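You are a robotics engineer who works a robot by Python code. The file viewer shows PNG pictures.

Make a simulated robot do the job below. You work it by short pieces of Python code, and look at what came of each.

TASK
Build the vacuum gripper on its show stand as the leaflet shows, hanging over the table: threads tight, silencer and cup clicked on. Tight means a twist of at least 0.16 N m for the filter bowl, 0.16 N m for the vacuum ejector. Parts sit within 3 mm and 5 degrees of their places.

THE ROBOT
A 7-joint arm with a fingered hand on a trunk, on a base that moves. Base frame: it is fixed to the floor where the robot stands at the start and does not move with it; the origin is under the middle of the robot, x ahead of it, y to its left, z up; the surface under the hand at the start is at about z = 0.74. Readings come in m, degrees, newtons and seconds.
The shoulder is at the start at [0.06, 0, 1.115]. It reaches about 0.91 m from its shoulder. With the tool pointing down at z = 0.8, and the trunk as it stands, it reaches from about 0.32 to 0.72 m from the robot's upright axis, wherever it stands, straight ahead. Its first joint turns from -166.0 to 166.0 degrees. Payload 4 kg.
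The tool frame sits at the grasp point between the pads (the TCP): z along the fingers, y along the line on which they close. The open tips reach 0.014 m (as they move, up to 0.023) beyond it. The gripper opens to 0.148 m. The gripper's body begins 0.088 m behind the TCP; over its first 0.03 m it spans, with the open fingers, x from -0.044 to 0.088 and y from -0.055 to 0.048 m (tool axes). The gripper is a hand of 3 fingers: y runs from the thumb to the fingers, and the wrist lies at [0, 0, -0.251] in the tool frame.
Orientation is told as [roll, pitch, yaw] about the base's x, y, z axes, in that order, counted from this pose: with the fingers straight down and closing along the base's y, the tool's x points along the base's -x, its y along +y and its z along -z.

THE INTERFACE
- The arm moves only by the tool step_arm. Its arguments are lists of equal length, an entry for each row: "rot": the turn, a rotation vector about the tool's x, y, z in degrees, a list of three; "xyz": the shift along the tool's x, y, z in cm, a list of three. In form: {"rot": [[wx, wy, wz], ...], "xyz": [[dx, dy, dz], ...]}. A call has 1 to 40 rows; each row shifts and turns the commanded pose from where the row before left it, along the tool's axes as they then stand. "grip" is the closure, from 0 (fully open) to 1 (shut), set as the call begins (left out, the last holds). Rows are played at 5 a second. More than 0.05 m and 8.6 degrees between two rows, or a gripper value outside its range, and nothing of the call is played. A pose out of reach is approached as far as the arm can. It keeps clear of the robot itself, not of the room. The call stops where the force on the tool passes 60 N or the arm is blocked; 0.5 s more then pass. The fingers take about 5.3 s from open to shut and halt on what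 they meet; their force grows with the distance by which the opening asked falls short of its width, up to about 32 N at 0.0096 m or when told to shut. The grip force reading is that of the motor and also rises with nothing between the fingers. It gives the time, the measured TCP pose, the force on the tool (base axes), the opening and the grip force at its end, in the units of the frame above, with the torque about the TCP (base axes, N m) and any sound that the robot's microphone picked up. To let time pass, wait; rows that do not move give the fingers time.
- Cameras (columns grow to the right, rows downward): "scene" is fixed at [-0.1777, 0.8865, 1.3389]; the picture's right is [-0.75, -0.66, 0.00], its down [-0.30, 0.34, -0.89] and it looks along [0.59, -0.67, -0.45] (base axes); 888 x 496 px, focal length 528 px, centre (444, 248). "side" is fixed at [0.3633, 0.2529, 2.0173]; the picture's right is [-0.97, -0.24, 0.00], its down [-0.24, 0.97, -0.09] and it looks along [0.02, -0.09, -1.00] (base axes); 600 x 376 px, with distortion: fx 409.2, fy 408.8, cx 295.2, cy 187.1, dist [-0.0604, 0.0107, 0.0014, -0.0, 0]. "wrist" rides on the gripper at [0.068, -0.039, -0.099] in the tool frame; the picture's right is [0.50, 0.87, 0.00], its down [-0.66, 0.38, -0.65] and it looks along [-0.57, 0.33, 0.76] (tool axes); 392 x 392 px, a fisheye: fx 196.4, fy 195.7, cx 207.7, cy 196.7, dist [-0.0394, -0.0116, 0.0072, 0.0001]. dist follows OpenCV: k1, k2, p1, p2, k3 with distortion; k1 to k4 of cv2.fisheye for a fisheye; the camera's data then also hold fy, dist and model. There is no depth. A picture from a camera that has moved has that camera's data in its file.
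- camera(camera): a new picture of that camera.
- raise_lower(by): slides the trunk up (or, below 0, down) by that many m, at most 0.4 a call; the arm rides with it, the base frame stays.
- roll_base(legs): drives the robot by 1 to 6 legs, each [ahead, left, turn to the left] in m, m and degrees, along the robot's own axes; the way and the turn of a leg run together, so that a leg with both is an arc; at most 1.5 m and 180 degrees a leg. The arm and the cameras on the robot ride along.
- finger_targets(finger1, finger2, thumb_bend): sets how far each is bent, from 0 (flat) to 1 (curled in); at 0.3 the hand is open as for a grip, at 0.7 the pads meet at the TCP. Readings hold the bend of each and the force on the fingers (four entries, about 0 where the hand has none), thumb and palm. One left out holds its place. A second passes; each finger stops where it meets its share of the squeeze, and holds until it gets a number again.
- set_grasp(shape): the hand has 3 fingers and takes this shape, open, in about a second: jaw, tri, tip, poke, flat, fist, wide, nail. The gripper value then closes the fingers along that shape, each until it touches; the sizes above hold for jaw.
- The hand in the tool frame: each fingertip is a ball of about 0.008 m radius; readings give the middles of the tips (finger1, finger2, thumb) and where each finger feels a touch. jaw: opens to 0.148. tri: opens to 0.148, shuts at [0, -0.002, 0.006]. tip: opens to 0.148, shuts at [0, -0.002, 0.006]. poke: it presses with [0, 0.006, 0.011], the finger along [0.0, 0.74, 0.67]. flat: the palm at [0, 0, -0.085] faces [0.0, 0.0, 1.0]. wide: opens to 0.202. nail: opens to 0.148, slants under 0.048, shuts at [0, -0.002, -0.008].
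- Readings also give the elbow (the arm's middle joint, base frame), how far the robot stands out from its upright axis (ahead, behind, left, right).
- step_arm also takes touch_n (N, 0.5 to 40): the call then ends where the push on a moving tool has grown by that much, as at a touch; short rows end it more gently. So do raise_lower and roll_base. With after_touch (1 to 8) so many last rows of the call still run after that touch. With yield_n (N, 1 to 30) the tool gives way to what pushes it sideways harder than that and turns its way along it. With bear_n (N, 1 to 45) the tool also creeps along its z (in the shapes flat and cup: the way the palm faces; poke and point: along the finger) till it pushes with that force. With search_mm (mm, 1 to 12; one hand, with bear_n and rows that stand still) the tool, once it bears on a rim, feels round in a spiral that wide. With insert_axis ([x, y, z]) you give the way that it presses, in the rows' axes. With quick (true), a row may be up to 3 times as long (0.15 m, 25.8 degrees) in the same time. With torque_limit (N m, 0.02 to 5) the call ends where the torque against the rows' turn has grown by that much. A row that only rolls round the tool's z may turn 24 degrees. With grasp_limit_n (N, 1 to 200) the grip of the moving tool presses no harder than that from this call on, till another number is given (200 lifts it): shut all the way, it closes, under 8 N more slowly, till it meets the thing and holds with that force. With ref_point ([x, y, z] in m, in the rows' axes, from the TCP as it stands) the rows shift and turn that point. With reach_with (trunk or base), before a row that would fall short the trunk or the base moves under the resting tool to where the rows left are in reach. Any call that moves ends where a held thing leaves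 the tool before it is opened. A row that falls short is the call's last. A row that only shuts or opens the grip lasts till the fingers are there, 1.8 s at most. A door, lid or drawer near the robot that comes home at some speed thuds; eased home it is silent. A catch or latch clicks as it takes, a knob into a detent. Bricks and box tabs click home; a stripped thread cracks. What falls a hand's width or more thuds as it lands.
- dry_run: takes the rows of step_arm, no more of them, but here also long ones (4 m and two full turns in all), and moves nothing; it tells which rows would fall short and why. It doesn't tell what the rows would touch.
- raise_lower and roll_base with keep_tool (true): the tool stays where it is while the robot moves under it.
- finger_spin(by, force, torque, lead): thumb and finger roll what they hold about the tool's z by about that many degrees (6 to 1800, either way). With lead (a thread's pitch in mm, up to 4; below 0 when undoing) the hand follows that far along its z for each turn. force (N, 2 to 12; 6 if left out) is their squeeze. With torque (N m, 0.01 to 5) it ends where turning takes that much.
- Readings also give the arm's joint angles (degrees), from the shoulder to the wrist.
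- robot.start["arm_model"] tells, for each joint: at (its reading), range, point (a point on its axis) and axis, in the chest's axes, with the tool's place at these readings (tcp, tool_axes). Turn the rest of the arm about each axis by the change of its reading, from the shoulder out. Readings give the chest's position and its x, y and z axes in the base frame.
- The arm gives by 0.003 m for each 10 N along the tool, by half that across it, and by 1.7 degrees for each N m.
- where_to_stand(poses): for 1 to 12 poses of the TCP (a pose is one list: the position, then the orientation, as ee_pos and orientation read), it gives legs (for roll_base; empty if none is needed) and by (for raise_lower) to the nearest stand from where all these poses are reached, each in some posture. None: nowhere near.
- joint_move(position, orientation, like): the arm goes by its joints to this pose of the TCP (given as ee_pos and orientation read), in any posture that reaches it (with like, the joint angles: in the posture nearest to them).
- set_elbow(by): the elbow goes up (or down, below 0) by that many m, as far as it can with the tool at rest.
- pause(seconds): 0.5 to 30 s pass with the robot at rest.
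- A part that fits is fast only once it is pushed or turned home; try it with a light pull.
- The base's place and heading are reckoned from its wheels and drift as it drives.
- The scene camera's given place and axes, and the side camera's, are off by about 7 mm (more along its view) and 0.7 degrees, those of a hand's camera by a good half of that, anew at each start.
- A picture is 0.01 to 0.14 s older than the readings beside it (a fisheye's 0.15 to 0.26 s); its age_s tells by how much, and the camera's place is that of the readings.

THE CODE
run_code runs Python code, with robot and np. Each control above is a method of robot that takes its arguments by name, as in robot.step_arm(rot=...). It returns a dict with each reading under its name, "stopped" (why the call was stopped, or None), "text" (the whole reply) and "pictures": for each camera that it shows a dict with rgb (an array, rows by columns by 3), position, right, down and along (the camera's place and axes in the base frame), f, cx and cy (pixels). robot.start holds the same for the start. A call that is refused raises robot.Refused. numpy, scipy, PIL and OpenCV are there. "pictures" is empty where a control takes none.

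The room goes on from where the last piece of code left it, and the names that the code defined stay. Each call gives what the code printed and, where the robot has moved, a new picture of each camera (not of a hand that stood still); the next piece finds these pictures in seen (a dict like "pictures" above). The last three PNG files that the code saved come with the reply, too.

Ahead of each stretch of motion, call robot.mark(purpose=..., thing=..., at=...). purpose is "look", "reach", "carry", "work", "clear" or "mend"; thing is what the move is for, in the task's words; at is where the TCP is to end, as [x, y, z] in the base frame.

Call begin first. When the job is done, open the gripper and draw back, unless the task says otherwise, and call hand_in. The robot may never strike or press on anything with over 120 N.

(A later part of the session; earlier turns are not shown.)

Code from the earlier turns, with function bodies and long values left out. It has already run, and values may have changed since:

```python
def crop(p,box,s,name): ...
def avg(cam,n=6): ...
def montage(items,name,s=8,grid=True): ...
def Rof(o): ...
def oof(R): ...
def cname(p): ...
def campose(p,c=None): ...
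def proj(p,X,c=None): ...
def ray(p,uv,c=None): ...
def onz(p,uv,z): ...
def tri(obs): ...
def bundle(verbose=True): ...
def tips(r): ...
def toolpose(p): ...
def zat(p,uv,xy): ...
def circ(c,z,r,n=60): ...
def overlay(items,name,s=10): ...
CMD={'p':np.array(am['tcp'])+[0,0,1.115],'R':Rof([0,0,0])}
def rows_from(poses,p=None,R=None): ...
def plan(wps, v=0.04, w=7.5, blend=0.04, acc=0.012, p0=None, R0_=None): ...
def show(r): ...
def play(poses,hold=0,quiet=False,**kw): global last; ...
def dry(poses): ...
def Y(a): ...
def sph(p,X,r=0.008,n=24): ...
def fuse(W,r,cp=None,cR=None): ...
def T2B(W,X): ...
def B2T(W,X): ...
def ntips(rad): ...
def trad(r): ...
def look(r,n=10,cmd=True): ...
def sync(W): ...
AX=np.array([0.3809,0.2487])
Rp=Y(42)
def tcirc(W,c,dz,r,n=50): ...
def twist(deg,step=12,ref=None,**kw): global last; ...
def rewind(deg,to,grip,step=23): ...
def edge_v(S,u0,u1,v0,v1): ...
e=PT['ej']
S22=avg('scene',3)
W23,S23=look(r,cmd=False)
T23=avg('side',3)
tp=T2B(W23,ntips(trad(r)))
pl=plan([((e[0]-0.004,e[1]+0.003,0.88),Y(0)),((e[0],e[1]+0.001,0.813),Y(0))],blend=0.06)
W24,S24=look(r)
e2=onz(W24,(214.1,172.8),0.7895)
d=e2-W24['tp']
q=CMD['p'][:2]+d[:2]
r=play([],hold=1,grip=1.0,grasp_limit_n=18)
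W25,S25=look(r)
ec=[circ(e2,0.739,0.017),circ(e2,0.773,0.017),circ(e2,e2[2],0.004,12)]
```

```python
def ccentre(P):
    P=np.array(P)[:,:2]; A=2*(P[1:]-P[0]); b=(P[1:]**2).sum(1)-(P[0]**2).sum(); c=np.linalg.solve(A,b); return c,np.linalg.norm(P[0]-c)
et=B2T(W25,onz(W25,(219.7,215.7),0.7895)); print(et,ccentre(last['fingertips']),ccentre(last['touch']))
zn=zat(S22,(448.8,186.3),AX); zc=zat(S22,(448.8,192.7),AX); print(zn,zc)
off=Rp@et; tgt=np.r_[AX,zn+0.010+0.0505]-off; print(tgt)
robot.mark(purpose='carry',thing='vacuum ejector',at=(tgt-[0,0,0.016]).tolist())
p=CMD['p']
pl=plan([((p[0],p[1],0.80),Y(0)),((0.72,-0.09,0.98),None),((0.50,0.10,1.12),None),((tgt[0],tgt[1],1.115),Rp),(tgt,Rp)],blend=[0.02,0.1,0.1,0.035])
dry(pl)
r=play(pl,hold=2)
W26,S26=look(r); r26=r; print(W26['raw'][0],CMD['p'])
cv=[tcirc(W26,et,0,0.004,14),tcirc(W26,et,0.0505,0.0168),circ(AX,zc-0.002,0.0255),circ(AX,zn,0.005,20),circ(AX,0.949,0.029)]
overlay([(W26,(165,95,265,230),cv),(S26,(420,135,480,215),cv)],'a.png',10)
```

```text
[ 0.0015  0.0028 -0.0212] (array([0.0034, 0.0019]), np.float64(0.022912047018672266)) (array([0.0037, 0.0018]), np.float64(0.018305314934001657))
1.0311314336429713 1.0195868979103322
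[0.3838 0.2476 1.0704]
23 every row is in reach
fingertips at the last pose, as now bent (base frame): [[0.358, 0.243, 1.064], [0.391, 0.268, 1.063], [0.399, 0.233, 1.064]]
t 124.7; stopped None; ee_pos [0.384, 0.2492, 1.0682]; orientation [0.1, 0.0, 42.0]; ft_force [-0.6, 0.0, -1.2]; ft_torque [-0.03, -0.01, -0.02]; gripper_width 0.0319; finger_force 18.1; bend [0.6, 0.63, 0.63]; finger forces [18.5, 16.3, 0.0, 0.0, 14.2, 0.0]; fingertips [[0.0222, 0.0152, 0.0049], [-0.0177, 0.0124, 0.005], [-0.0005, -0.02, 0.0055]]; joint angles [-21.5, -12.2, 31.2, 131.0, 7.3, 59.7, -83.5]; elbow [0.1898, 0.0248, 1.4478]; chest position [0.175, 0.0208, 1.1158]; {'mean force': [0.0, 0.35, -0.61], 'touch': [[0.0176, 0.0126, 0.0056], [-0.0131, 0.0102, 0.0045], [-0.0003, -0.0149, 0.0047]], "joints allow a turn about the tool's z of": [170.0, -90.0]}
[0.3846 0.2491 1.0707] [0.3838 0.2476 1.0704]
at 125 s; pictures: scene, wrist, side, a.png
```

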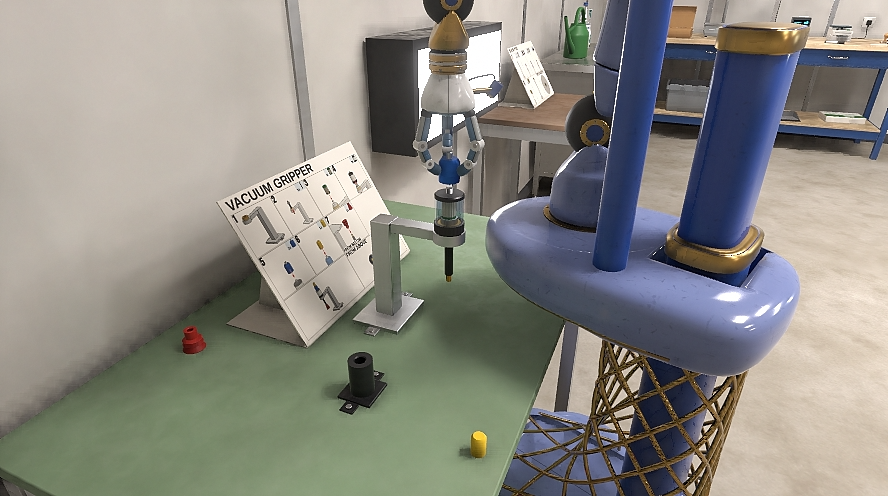

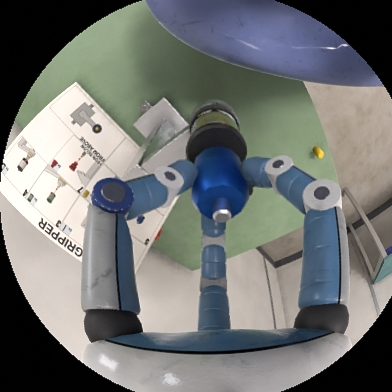

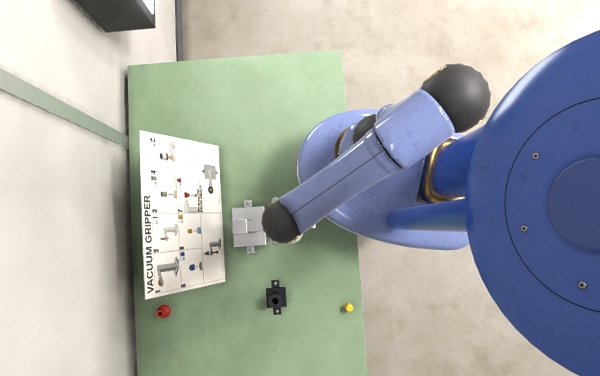

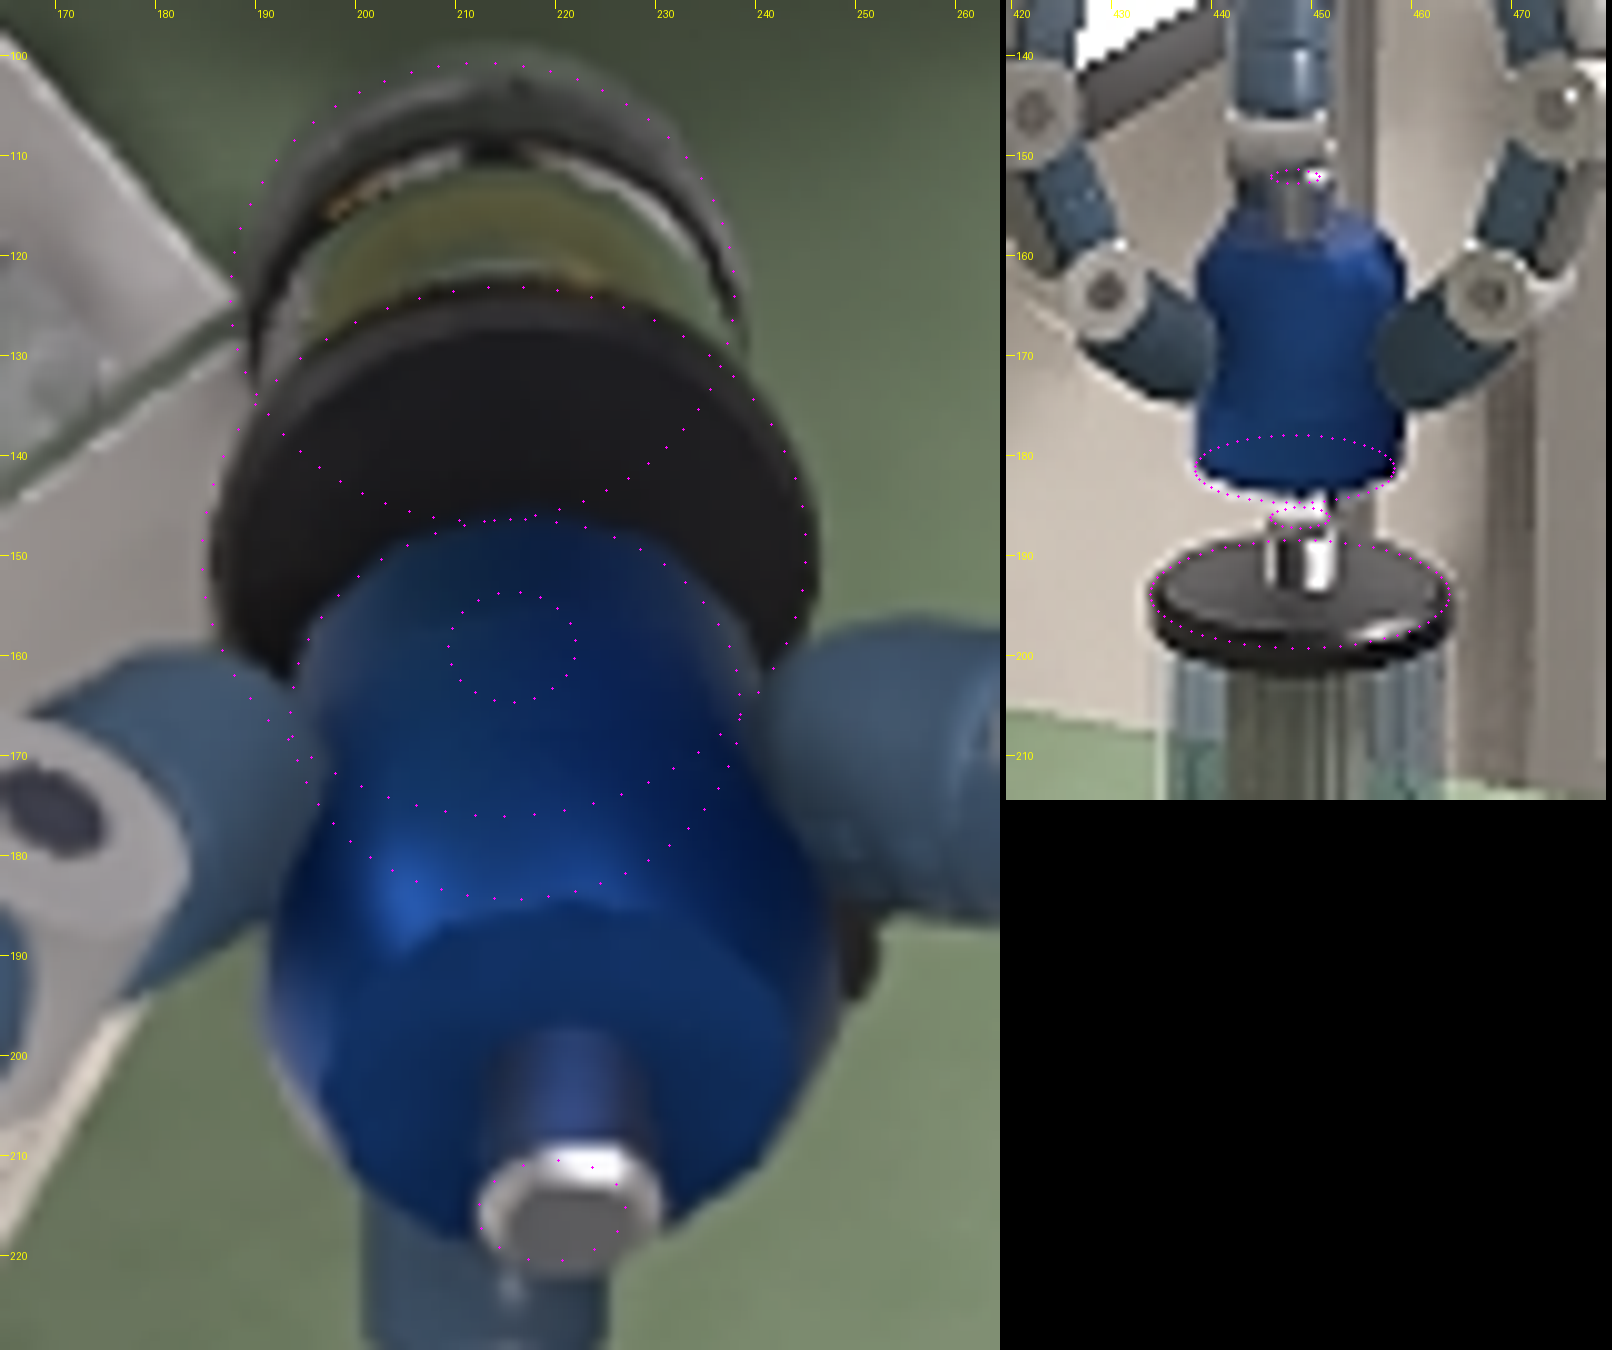

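```python
p=CMD['p'].copy()
r=play(plan([(p-[0,0,0.024],Rp)],v=0.003,acc=0.004),touch_n=4)
W27,S27=look(r,cmd=False); r27=r; print(W27['raw'][0],CMD['p'])
if r['stopped']: CMD['p'][2]=W27['tp'][2]
overlay([(W27,(165,95,265,230),cv[2:]),(S27,(420,135,480,215),cv[2:])],'a.png',10)
print(robot.dry_run(rot=[[0,0,10]]*25,xyz=[[0,0,0]]*25)['text'])
```

```text
t 126.8; stopped stopped in row 8: the force on the tool changed by as much as was asked; the commanded pose now lies on the row's line, as far along as the tool got; ee_pos [0.3833, 0.2495, 1.0533]; orientation [0.1, 0.0, 42.0]; ft_force [-0.3, -0.2, -1.5]; ft_torque [0.02, 0.04, 0.0]; gripper_width 0.032; finger_force 17.4; bend [0.6, 0.63, 0.63]; finger forces [18.6, 16.6, 0.0, 0.0, 14.3, 0.0]; fingertips [[0.0222, 0.0152, 0.0049], [-0.0177, 0.0124, 0.005], [-0.0005, -0.0188, 0.0051]]; joint angles [-21.6, -10.8, 31.7, 133.0, 6.8, 56.4, -82.9]; elbow [0.195, 0.0267, 1.45]; chest position [0.175, 0.0208, 1.1157]; {'touch': [[0.018, 0.0122, 0.0049], [-0.0133, 0.0101, 0.005], [-0.0003, -0.0144, 0.0045]], "joints allow a turn about the tool's z of": [180.0, -90.0], 'stopped in row 8': "the force on the tool changed by as much as was asked; the commanded pose now lies on the row's line, as far along as the tool got"}
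[0.3835 0.2484 1.0542] [0.3838 0.2476 1.0464]
every row is in reach
fingertips at the last pose, as now bent (base frame): [[0.397, 0.225, 1.047], [0.363, 0.246, 1.047], [0.394, 0.265, 1.047]]
at 127 s; pictures: scene, wrist, side, a.png
```

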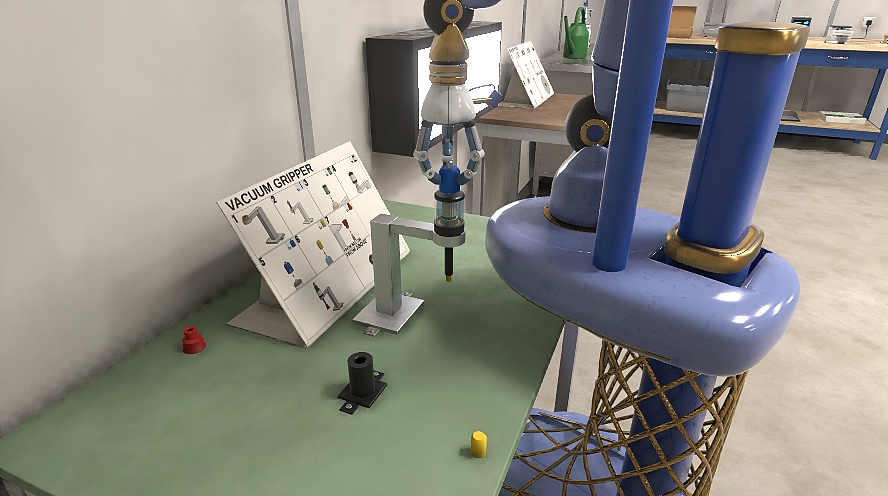

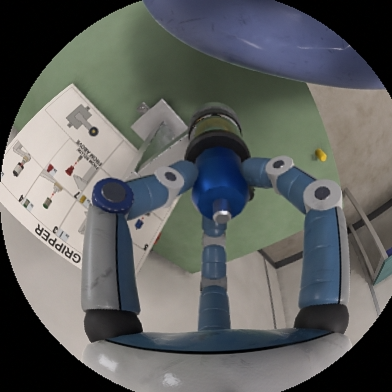

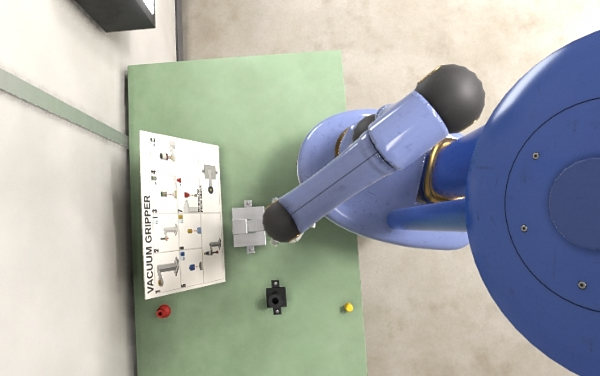

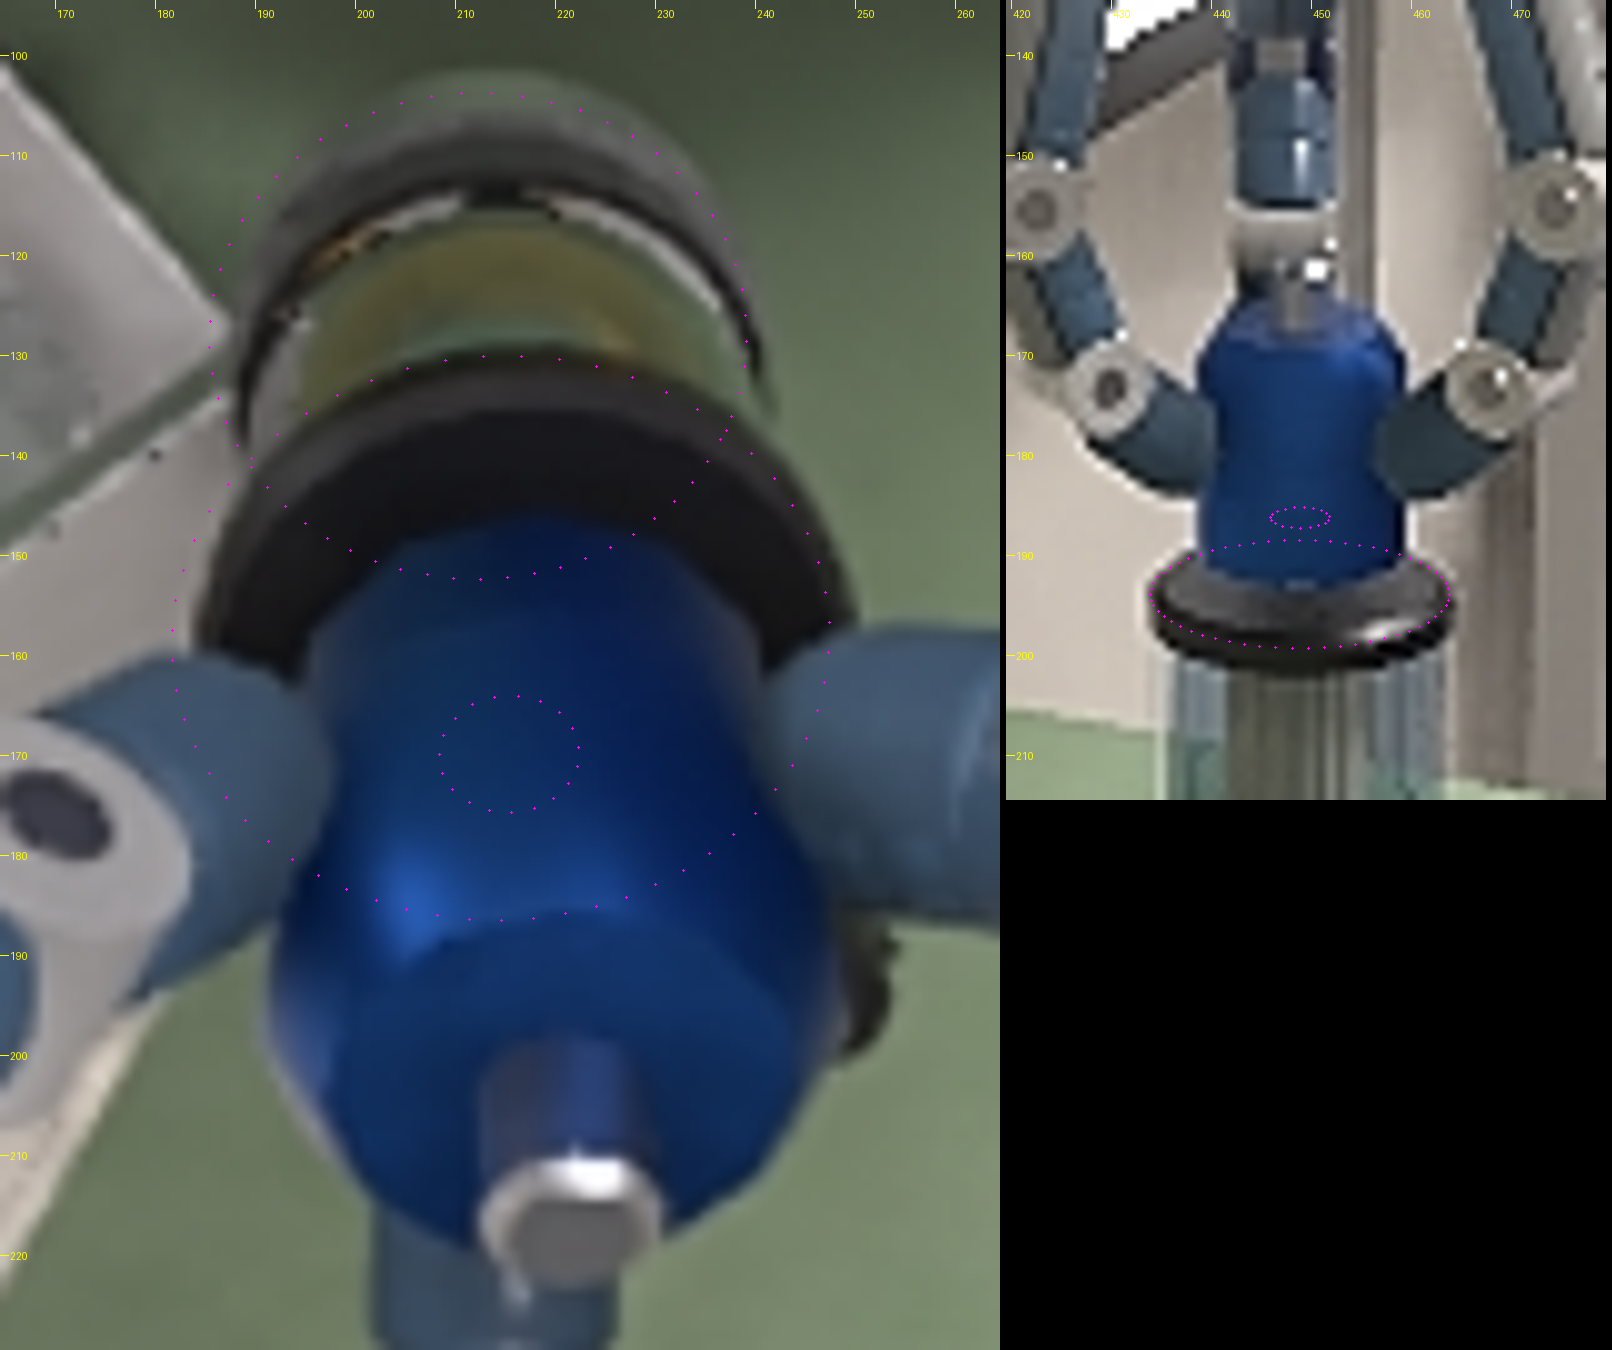

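```python
t,d=ray(W27,(221.8,218.6)); 
for dz in (-0.021,-0.0225): print(B2T(W27,onz(W27,(221.8,218.6),W27['tp'][2]-dz)))
print(ccentre(r27['fingertips']),ccentre(r27['touch']))
ref=(0.0022,0.0039,0)
AXC=(CMD['p']+CMD['R']@np.array(ref))[:2]; print(AXC)
robot.mark(purpose='work',thing='vacuum ejector',at=[AX[0],AX[1],1.047])
r=twist(216,8,ref=ref,bear_n=3,torque_limit=0.2)
W28,S28=look(r,cmd=False); print(W28['raw'][0],CMD['p'])
overlay([(S27,(420,135,480,215),cv[2:]),(S28,(420,135,480,215),cv[2:])],'a.png',10)
```

```text
[-0.0001  0.0052 -0.021 ]
[ 0.0012  0.0043 -0.0225]
(array([0.003 , 0.0035]), np.float64(0.022526945223444787)) (array([0.0029, 0.003 ]), np.float64(0.01768676678439577))
[0.3796 0.249 ]
t 132.4; stopped stopped in row 26: the arm was blocked (arm near the robot's body); the commanded pose is now the measured one; ee_pos [0.3757, 0.2529, 1.0519]; orientation [0.3, -0.3, -151.2]; ft_force [-1.0, -2.0, 1.4]; ft_torque [-0.02, 0.01, -0.05]; gripper_width 0.0314; finger_force 17.9; bend [0.6, 0.63, 0.63]; finger forces [17.2, 18.4, 0.1, 0.0, 12.2, 0.0]; fingertips [[0.0216, 0.0156, 0.0055], [-0.0186, 0.012, 0.0052], [-0.0005, -0.0188, 0.0051]]; joint angles [14.9, -22.6, 61.3, 132.9, 22.4, 60.7, 94.2]; elbow [0.1341, 0.0809, 1.4309]; chest position [0.1745, 0.0209, 1.1146]; {'touch': [[0.0167, 0.014, 0.0048], [-0.0139, 0.0102, 0.005], [0.0004, -0.013, 0.005]], "joints allow a turn about the tool's z of": [0.0, -290.0], 'stops so far': 1, 'stopped in row 26': "the arm was blocked (arm near the robot's body); the commanded pose is now the measured one"}
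[0.3752 0.2528 1.0538] [0.3758 0.2514 1.051 ]
at 132 s; pictures: scene, wrist, side, a.png
```

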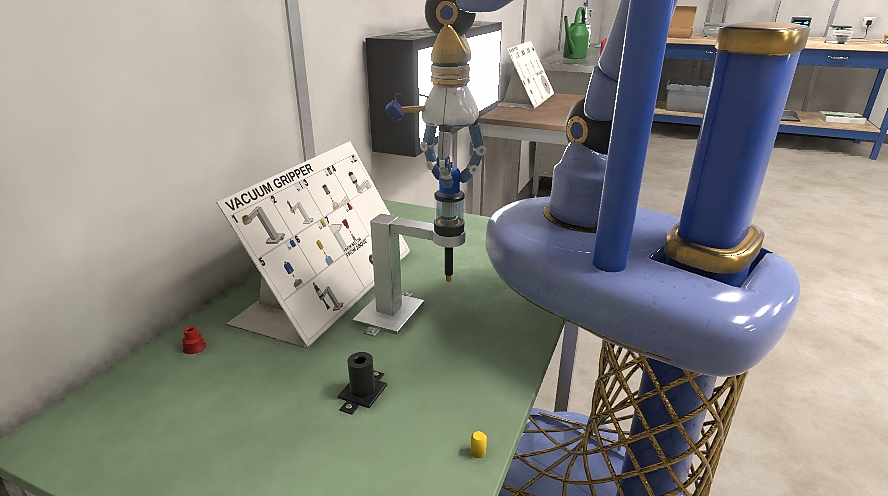

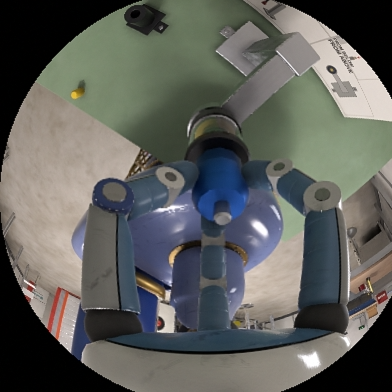

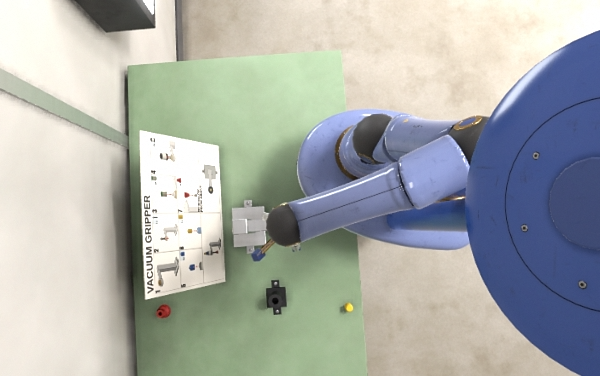

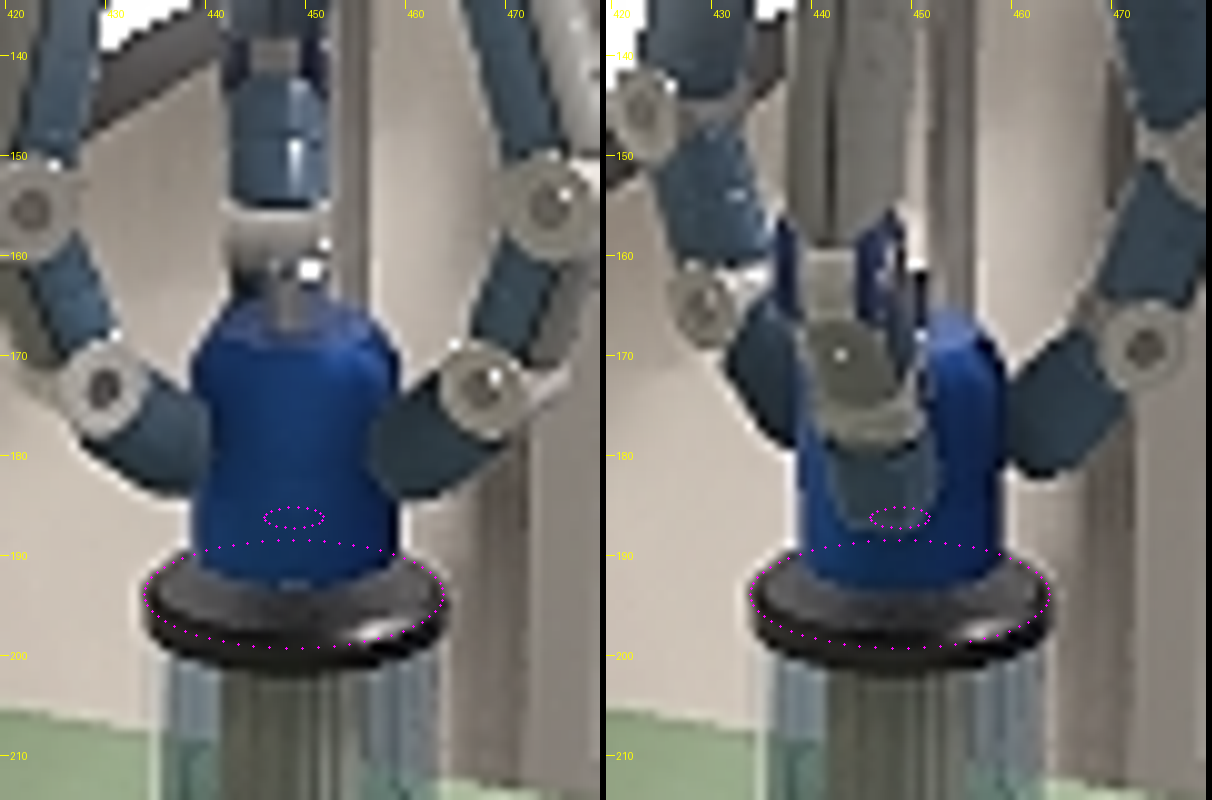

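```python
CMD['p']=W28['tp'].copy(); CMD['R']=W28['tR'].copy()
robot.mark(purpose='mend',thing='vacuum ejector',at=CMD['p'].tolist())
r=play([],hold=1,grip=0.52,quiet=True); print(r['gripper_width'],r['stopped'])
r=robot.roll_base(legs=[[-0.195,0.145,0]],keep_tool=True); print(r['text'])
W29,S29=look(r,cmd=False); r29=r; print(W29['raw'][0],CMD['p'])
overlay([(W29,(150,95,275,240),cv[2:]),(S29,(410,135,490,215),cv[2:]+[sph(S29,x) for x in T2B(W29,r['fingertips'])])],'a.png',8)
```

```text
0.0706 None
t: 139.6
ee_pos: [0.374, 0.2508, 1.0499]
orientation: [0.3, -0.2, -151.1]
ft_force: [1.2, 0.2, -0.1]
ft_torque: [0.02, 0.06, -0.01]
gripper_width: 0.0706
finger_force: 0.1
shape: jaw
bend: [0.51, 0.51, 0.51]
finger forces: [0.0, 0.0, 0.0, 0.0, 0.1, 0.0]
fingertips: [[0.0383, 0.0228, 0.0063], [-0.0374, 0.0225, 0.0063], [0.0001, -0.0437, 0.0053]]
joint angles: [30.4, 5.3, 47.1, 119.6, -5.0, 57.1, 80.2]
elbow: [0.0973, 0.1634, 1.448]
trunk travel left (down, up): [-0.55, 0.04]
robot x, y, heading: [-0.0244, 0.1628, -0.0]
stands out: [0.474, 0.312, 0.341, 0.313]
chest position: [-0.0244, 0.1675, 1.1146]
chest axes: [[1.0, -0.0029, -0.0001], [0.0029, 1.0, -0.0002], [0.0001, 0.0002, 1.0]]
stops so far: 1
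[0.373  0.2523 1.0524] [0.3754 0.2528 1.0529]
at 140 s; pictures: scene, wrist, side, a.png
```

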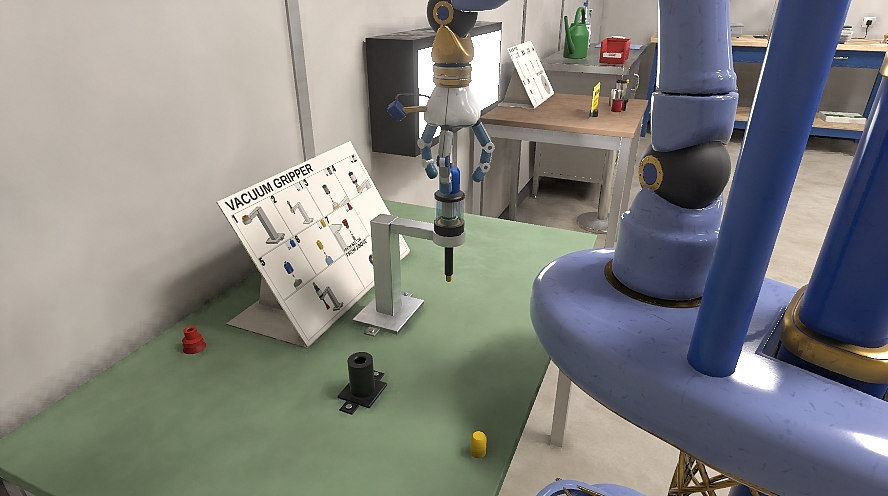

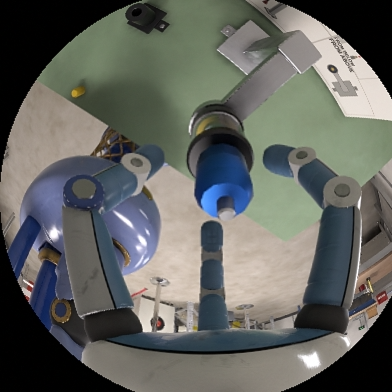

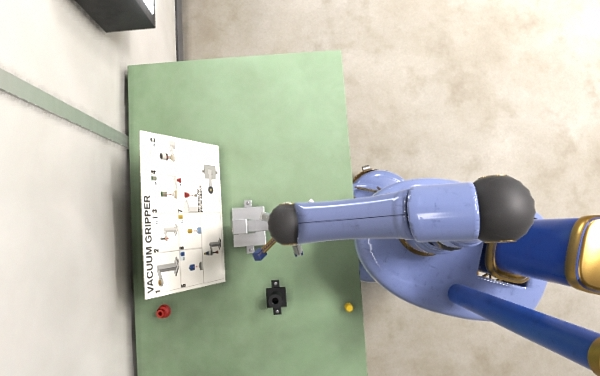

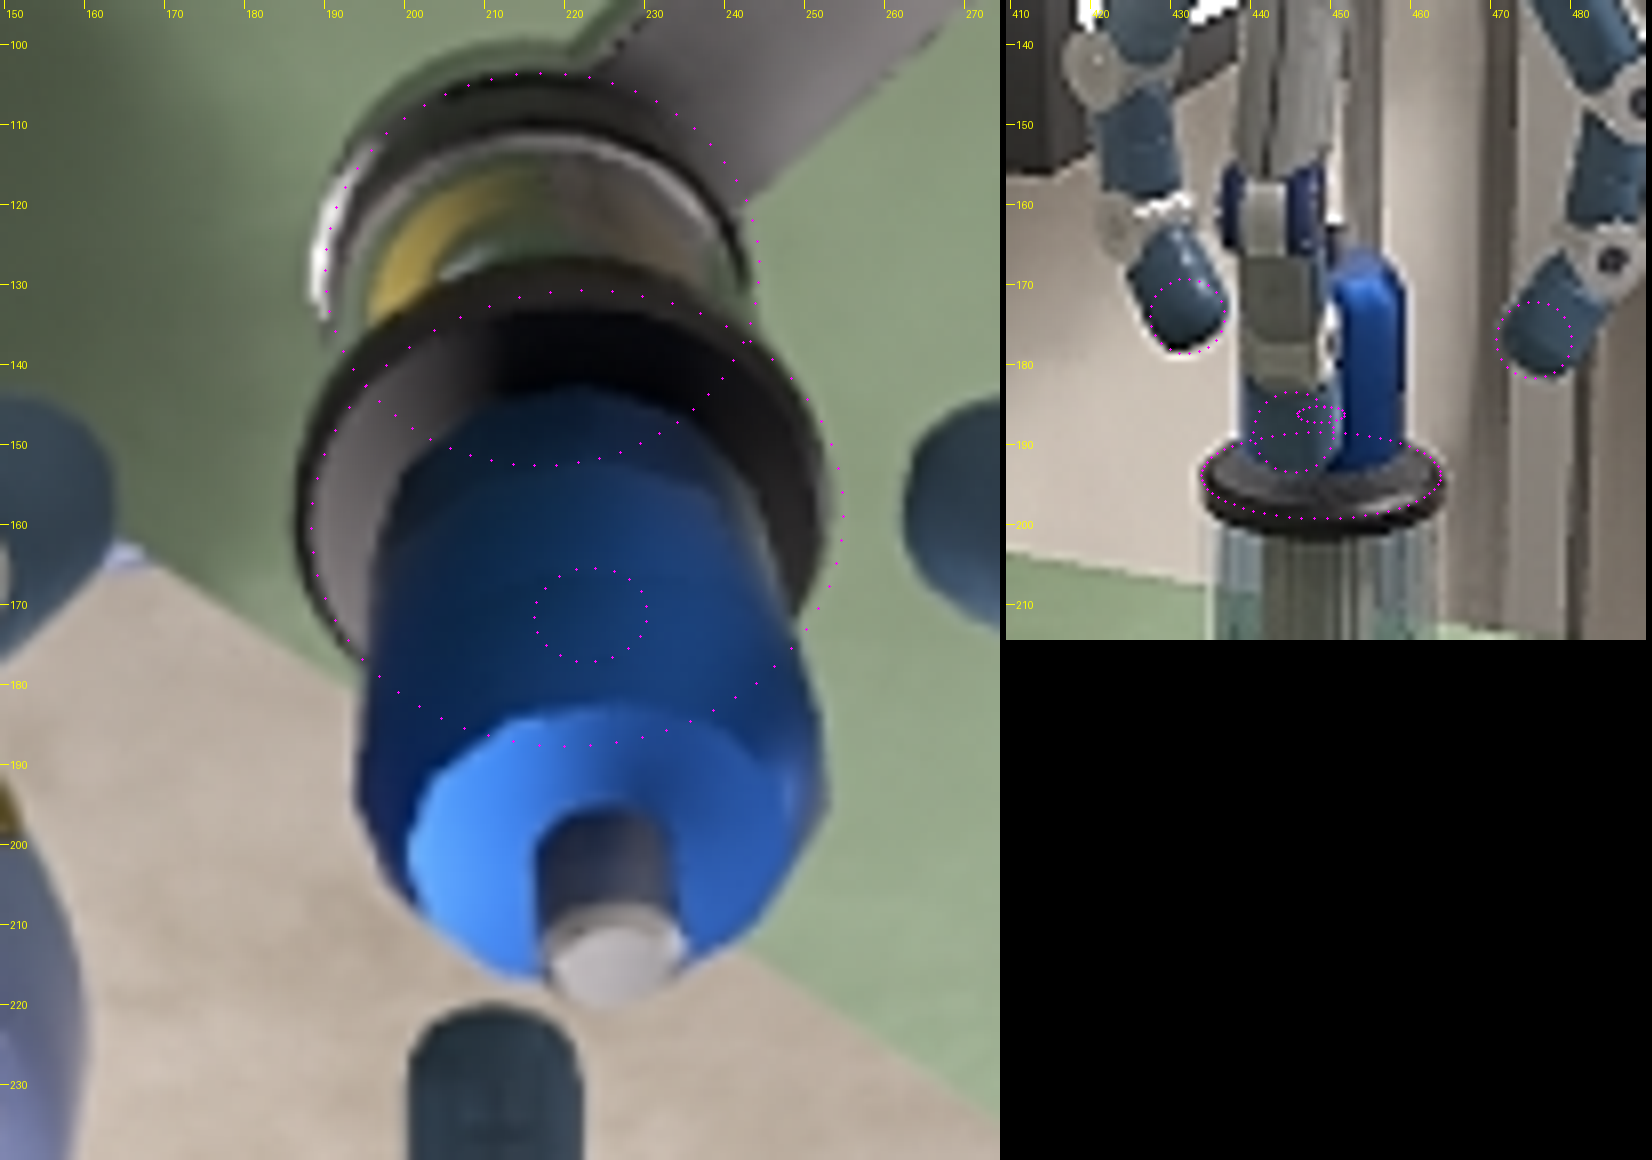

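```python
zt=zat(S29,(448.8,162.3),AX); a1=onz(W29,(226.3,215.8),zt); print(a1)
a2=onz(W29,proj(W29,np.r_[AX,zc-0.002])+[-2.2,-2.5],zc-0.002); print(a2)
CMD['p']=W29['tp'].copy(); CMD['R']=W29['tR'].copy()
q=(a1[:2]+a2[:2])/2
robot.mark(purpose='work',thing='vacuum ejector',at=[q[0],q[1],1.048])
poses=[(np.r_[q,1.0525],Y(-143))]+[(np.r_[q,1.0525],Y(-143+223*(i+1)/10)) for i in range(10)]
rot,xyz=rows_from(poses); r=robot.step_arm(rot=np.round(rot,6).tolist(),xyz=np.round(xyz,6).tolist(),grip=0.67); CMD['p'],CMD['R']=poses[-1][0].copy(),poses[-1][1]; show(r)
W30,S30=look(r); print(W30['raw'][0],CMD['p'])
c3=[circ(q,zt,0.004,14),circ(q,zc-0.002,0.0255),T2B(W30,np.c_[np.zeros(12),np.zeros(12),np.linspace(-0.025,0.03,12)])]
overlay([(W30,(150,95,275,240),c3),(S30,(410,135,490,215),[sph(S30,x) for x in T2B(W30,r['fingertips'])])],'a.png',8)
```

```text
[0.3795 0.2489 1.0733]
[0.3805 0.2515 1.0176]
t 142.3; stopped None; ee_pos [0.3795, 0.2495, 1.0513]; orientation [0.2, 0.0, 80.1]; ft_force [0.4, 1.0, 0.0]; ft_torque [0.0, 0.04, 0.0]; gripper_width 0.05; finger_force 0.0; bend [0.57, 0.57, 0.57]; finger forces [0.0, 0.0, 0.0, 0.1, 0.1, 0.1]; fingertips [[0.0285, 0.0163, 0.005], [-0.028, 0.0167, 0.0052], [-0.0002, -0.0321, 0.0057]]; joint angles [58.2, 21.3, 84.2, 118.5, -24.0, 61.6, -132.7]; elbow [0.1303, 0.0781, 1.4266]; chest position [-0.0245, 0.1673, 1.1145]; {"joints allow a turn about the tool's z of": [320.0, -80.0], 'stops so far': 1}
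[0.3798 0.2513 1.0518] [0.38   0.2502 1.0525]
at 142 s; pictures: scene, wrist, side, a.png
```

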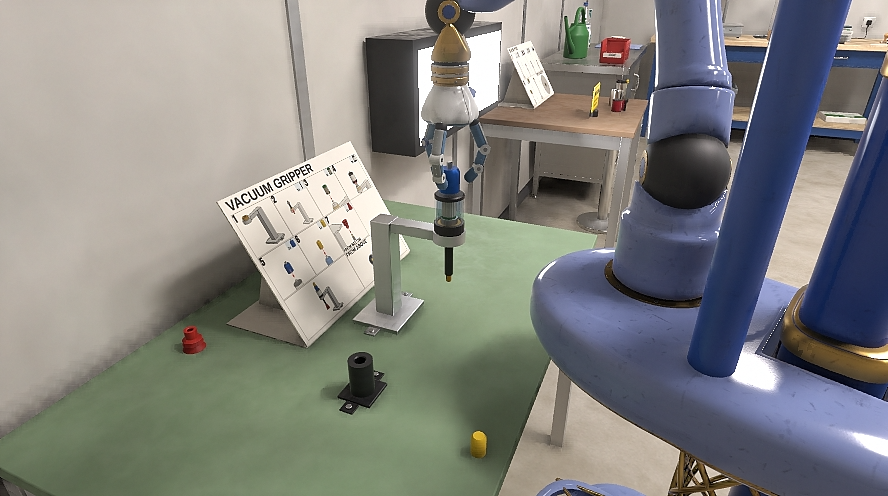

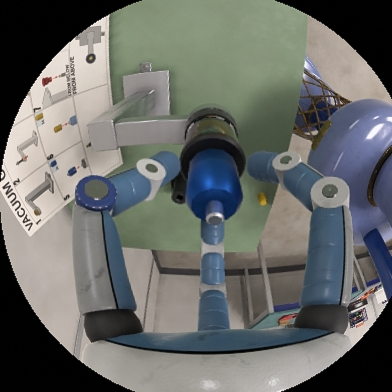

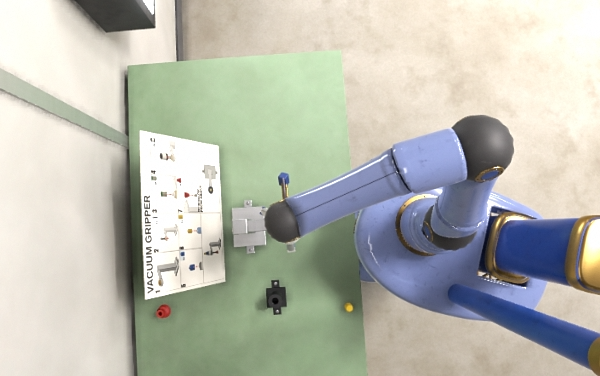

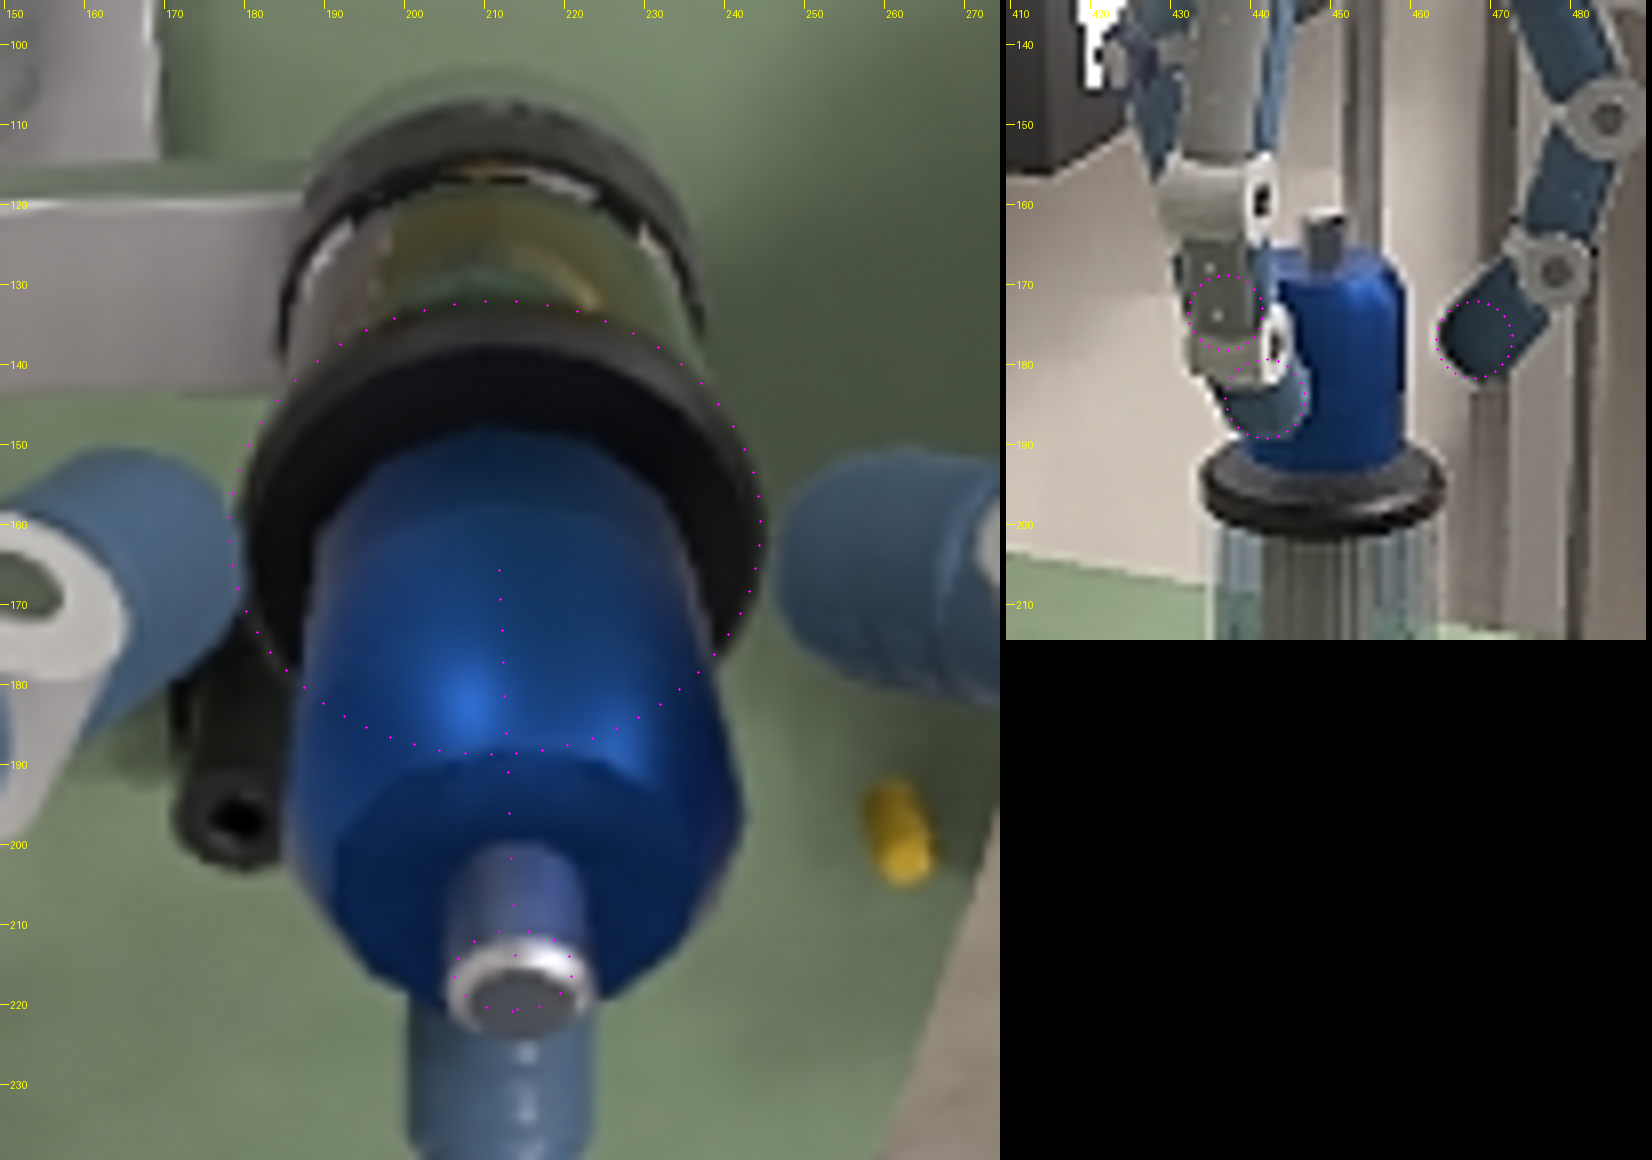

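```python
r=play([],hold=1,grip=1.0,grasp_limit_n=16)
cc=(ccentre(r['fingertips'])[0]+ccentre(r['touch'])[0])/2; print(cc)
ref=(cc[0]*0.7,cc[1]*0.7,0)
r=twist(280,7,ref=ref,bear_n=3,torque_limit=0.2)
W31,S31=look(r,cmd=False); print(W31['raw'][0],CMD['p'])
overlay([(S30,(420,135,480,215),cv[2:]),(S31,(420,135,480,215),cv[2:])],'a.png',10)
```

```text
t 143.9; stopped None; ee_pos [0.3798, 0.2493, 1.0509]; orientation [0.2, -0.1, 79.9]; ft_force [0.7, -0.1, -0.3]; ft_torque [0.0, 0.02, -0.03]; gripper_width 0.0312; finger_force 11.4; bend [0.62, 0.62, 0.62]; finger forces [9.0, 9.9, 0.1, 0.0, 9.9, 0.1]; fingertips [[0.02, 0.0118, 0.0052], [-0.0194, 0.0109, 0.006], [0.0, -0.0228, 0.0059]]; joint angles [58.2, 21.3, 84.1, 118.5, -24.0, 61.5, -132.6]; elbow [0.1304, 0.0814, 1.429]; chest position [-0.0243, 0.1673, 1.1145]; {'mean force': [0.18, 0.05, 0.21], 'touch': [[0.0152, 0.0091, 0.0044], [-0.0158, 0.0093, 0.0063], [-0.0013, -0.0174, 0.0058]], "joints allow a turn about the tool's z of": [320.0, -80.0], 'stops so far': 1}
[0.0001 0.0002]
t 152.4; stopped None; ee_pos [0.38, 0.2518, 1.0491]; orientation [-0.3, 0.0, 160.1]; ft_force [-0.1, 0.0, 3.6]; ft_torque [-0.02, 0.05, 0.01]; gripper_width 0.0325; finger_force 16.0; bend [0.62, 0.62, 0.61]; finger forces [12.8, 17.4, 0.0, 0.0, 15.1, 0.0]; fingertips [[0.0198, 0.011, 0.0049], [-0.0191, 0.012, 0.0047], [-0.0004, -0.0223, 0.005]]; joint angles [20.2, 5.6, 35.9, 118.9, -3.7, 56.5, 127.3]; elbow [0.1037, 0.1662, 1.4464]; chest position [-0.0246, 0.1674, 1.1146]; {'touch': [[0.015, 0.0097, 0.0053], [-0.0161, 0.0094, 0.0054], [-0.0004, -0.0168, 0.0055]], "joints allow a turn about the tool's z of": [40.0, -360.0], 'stops so far': 1}
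[0.3808 0.2519 1.0486] [0.3799 0.2503 1.0475]
at 152 s; pictures: scene, wrist, side, a.png
```

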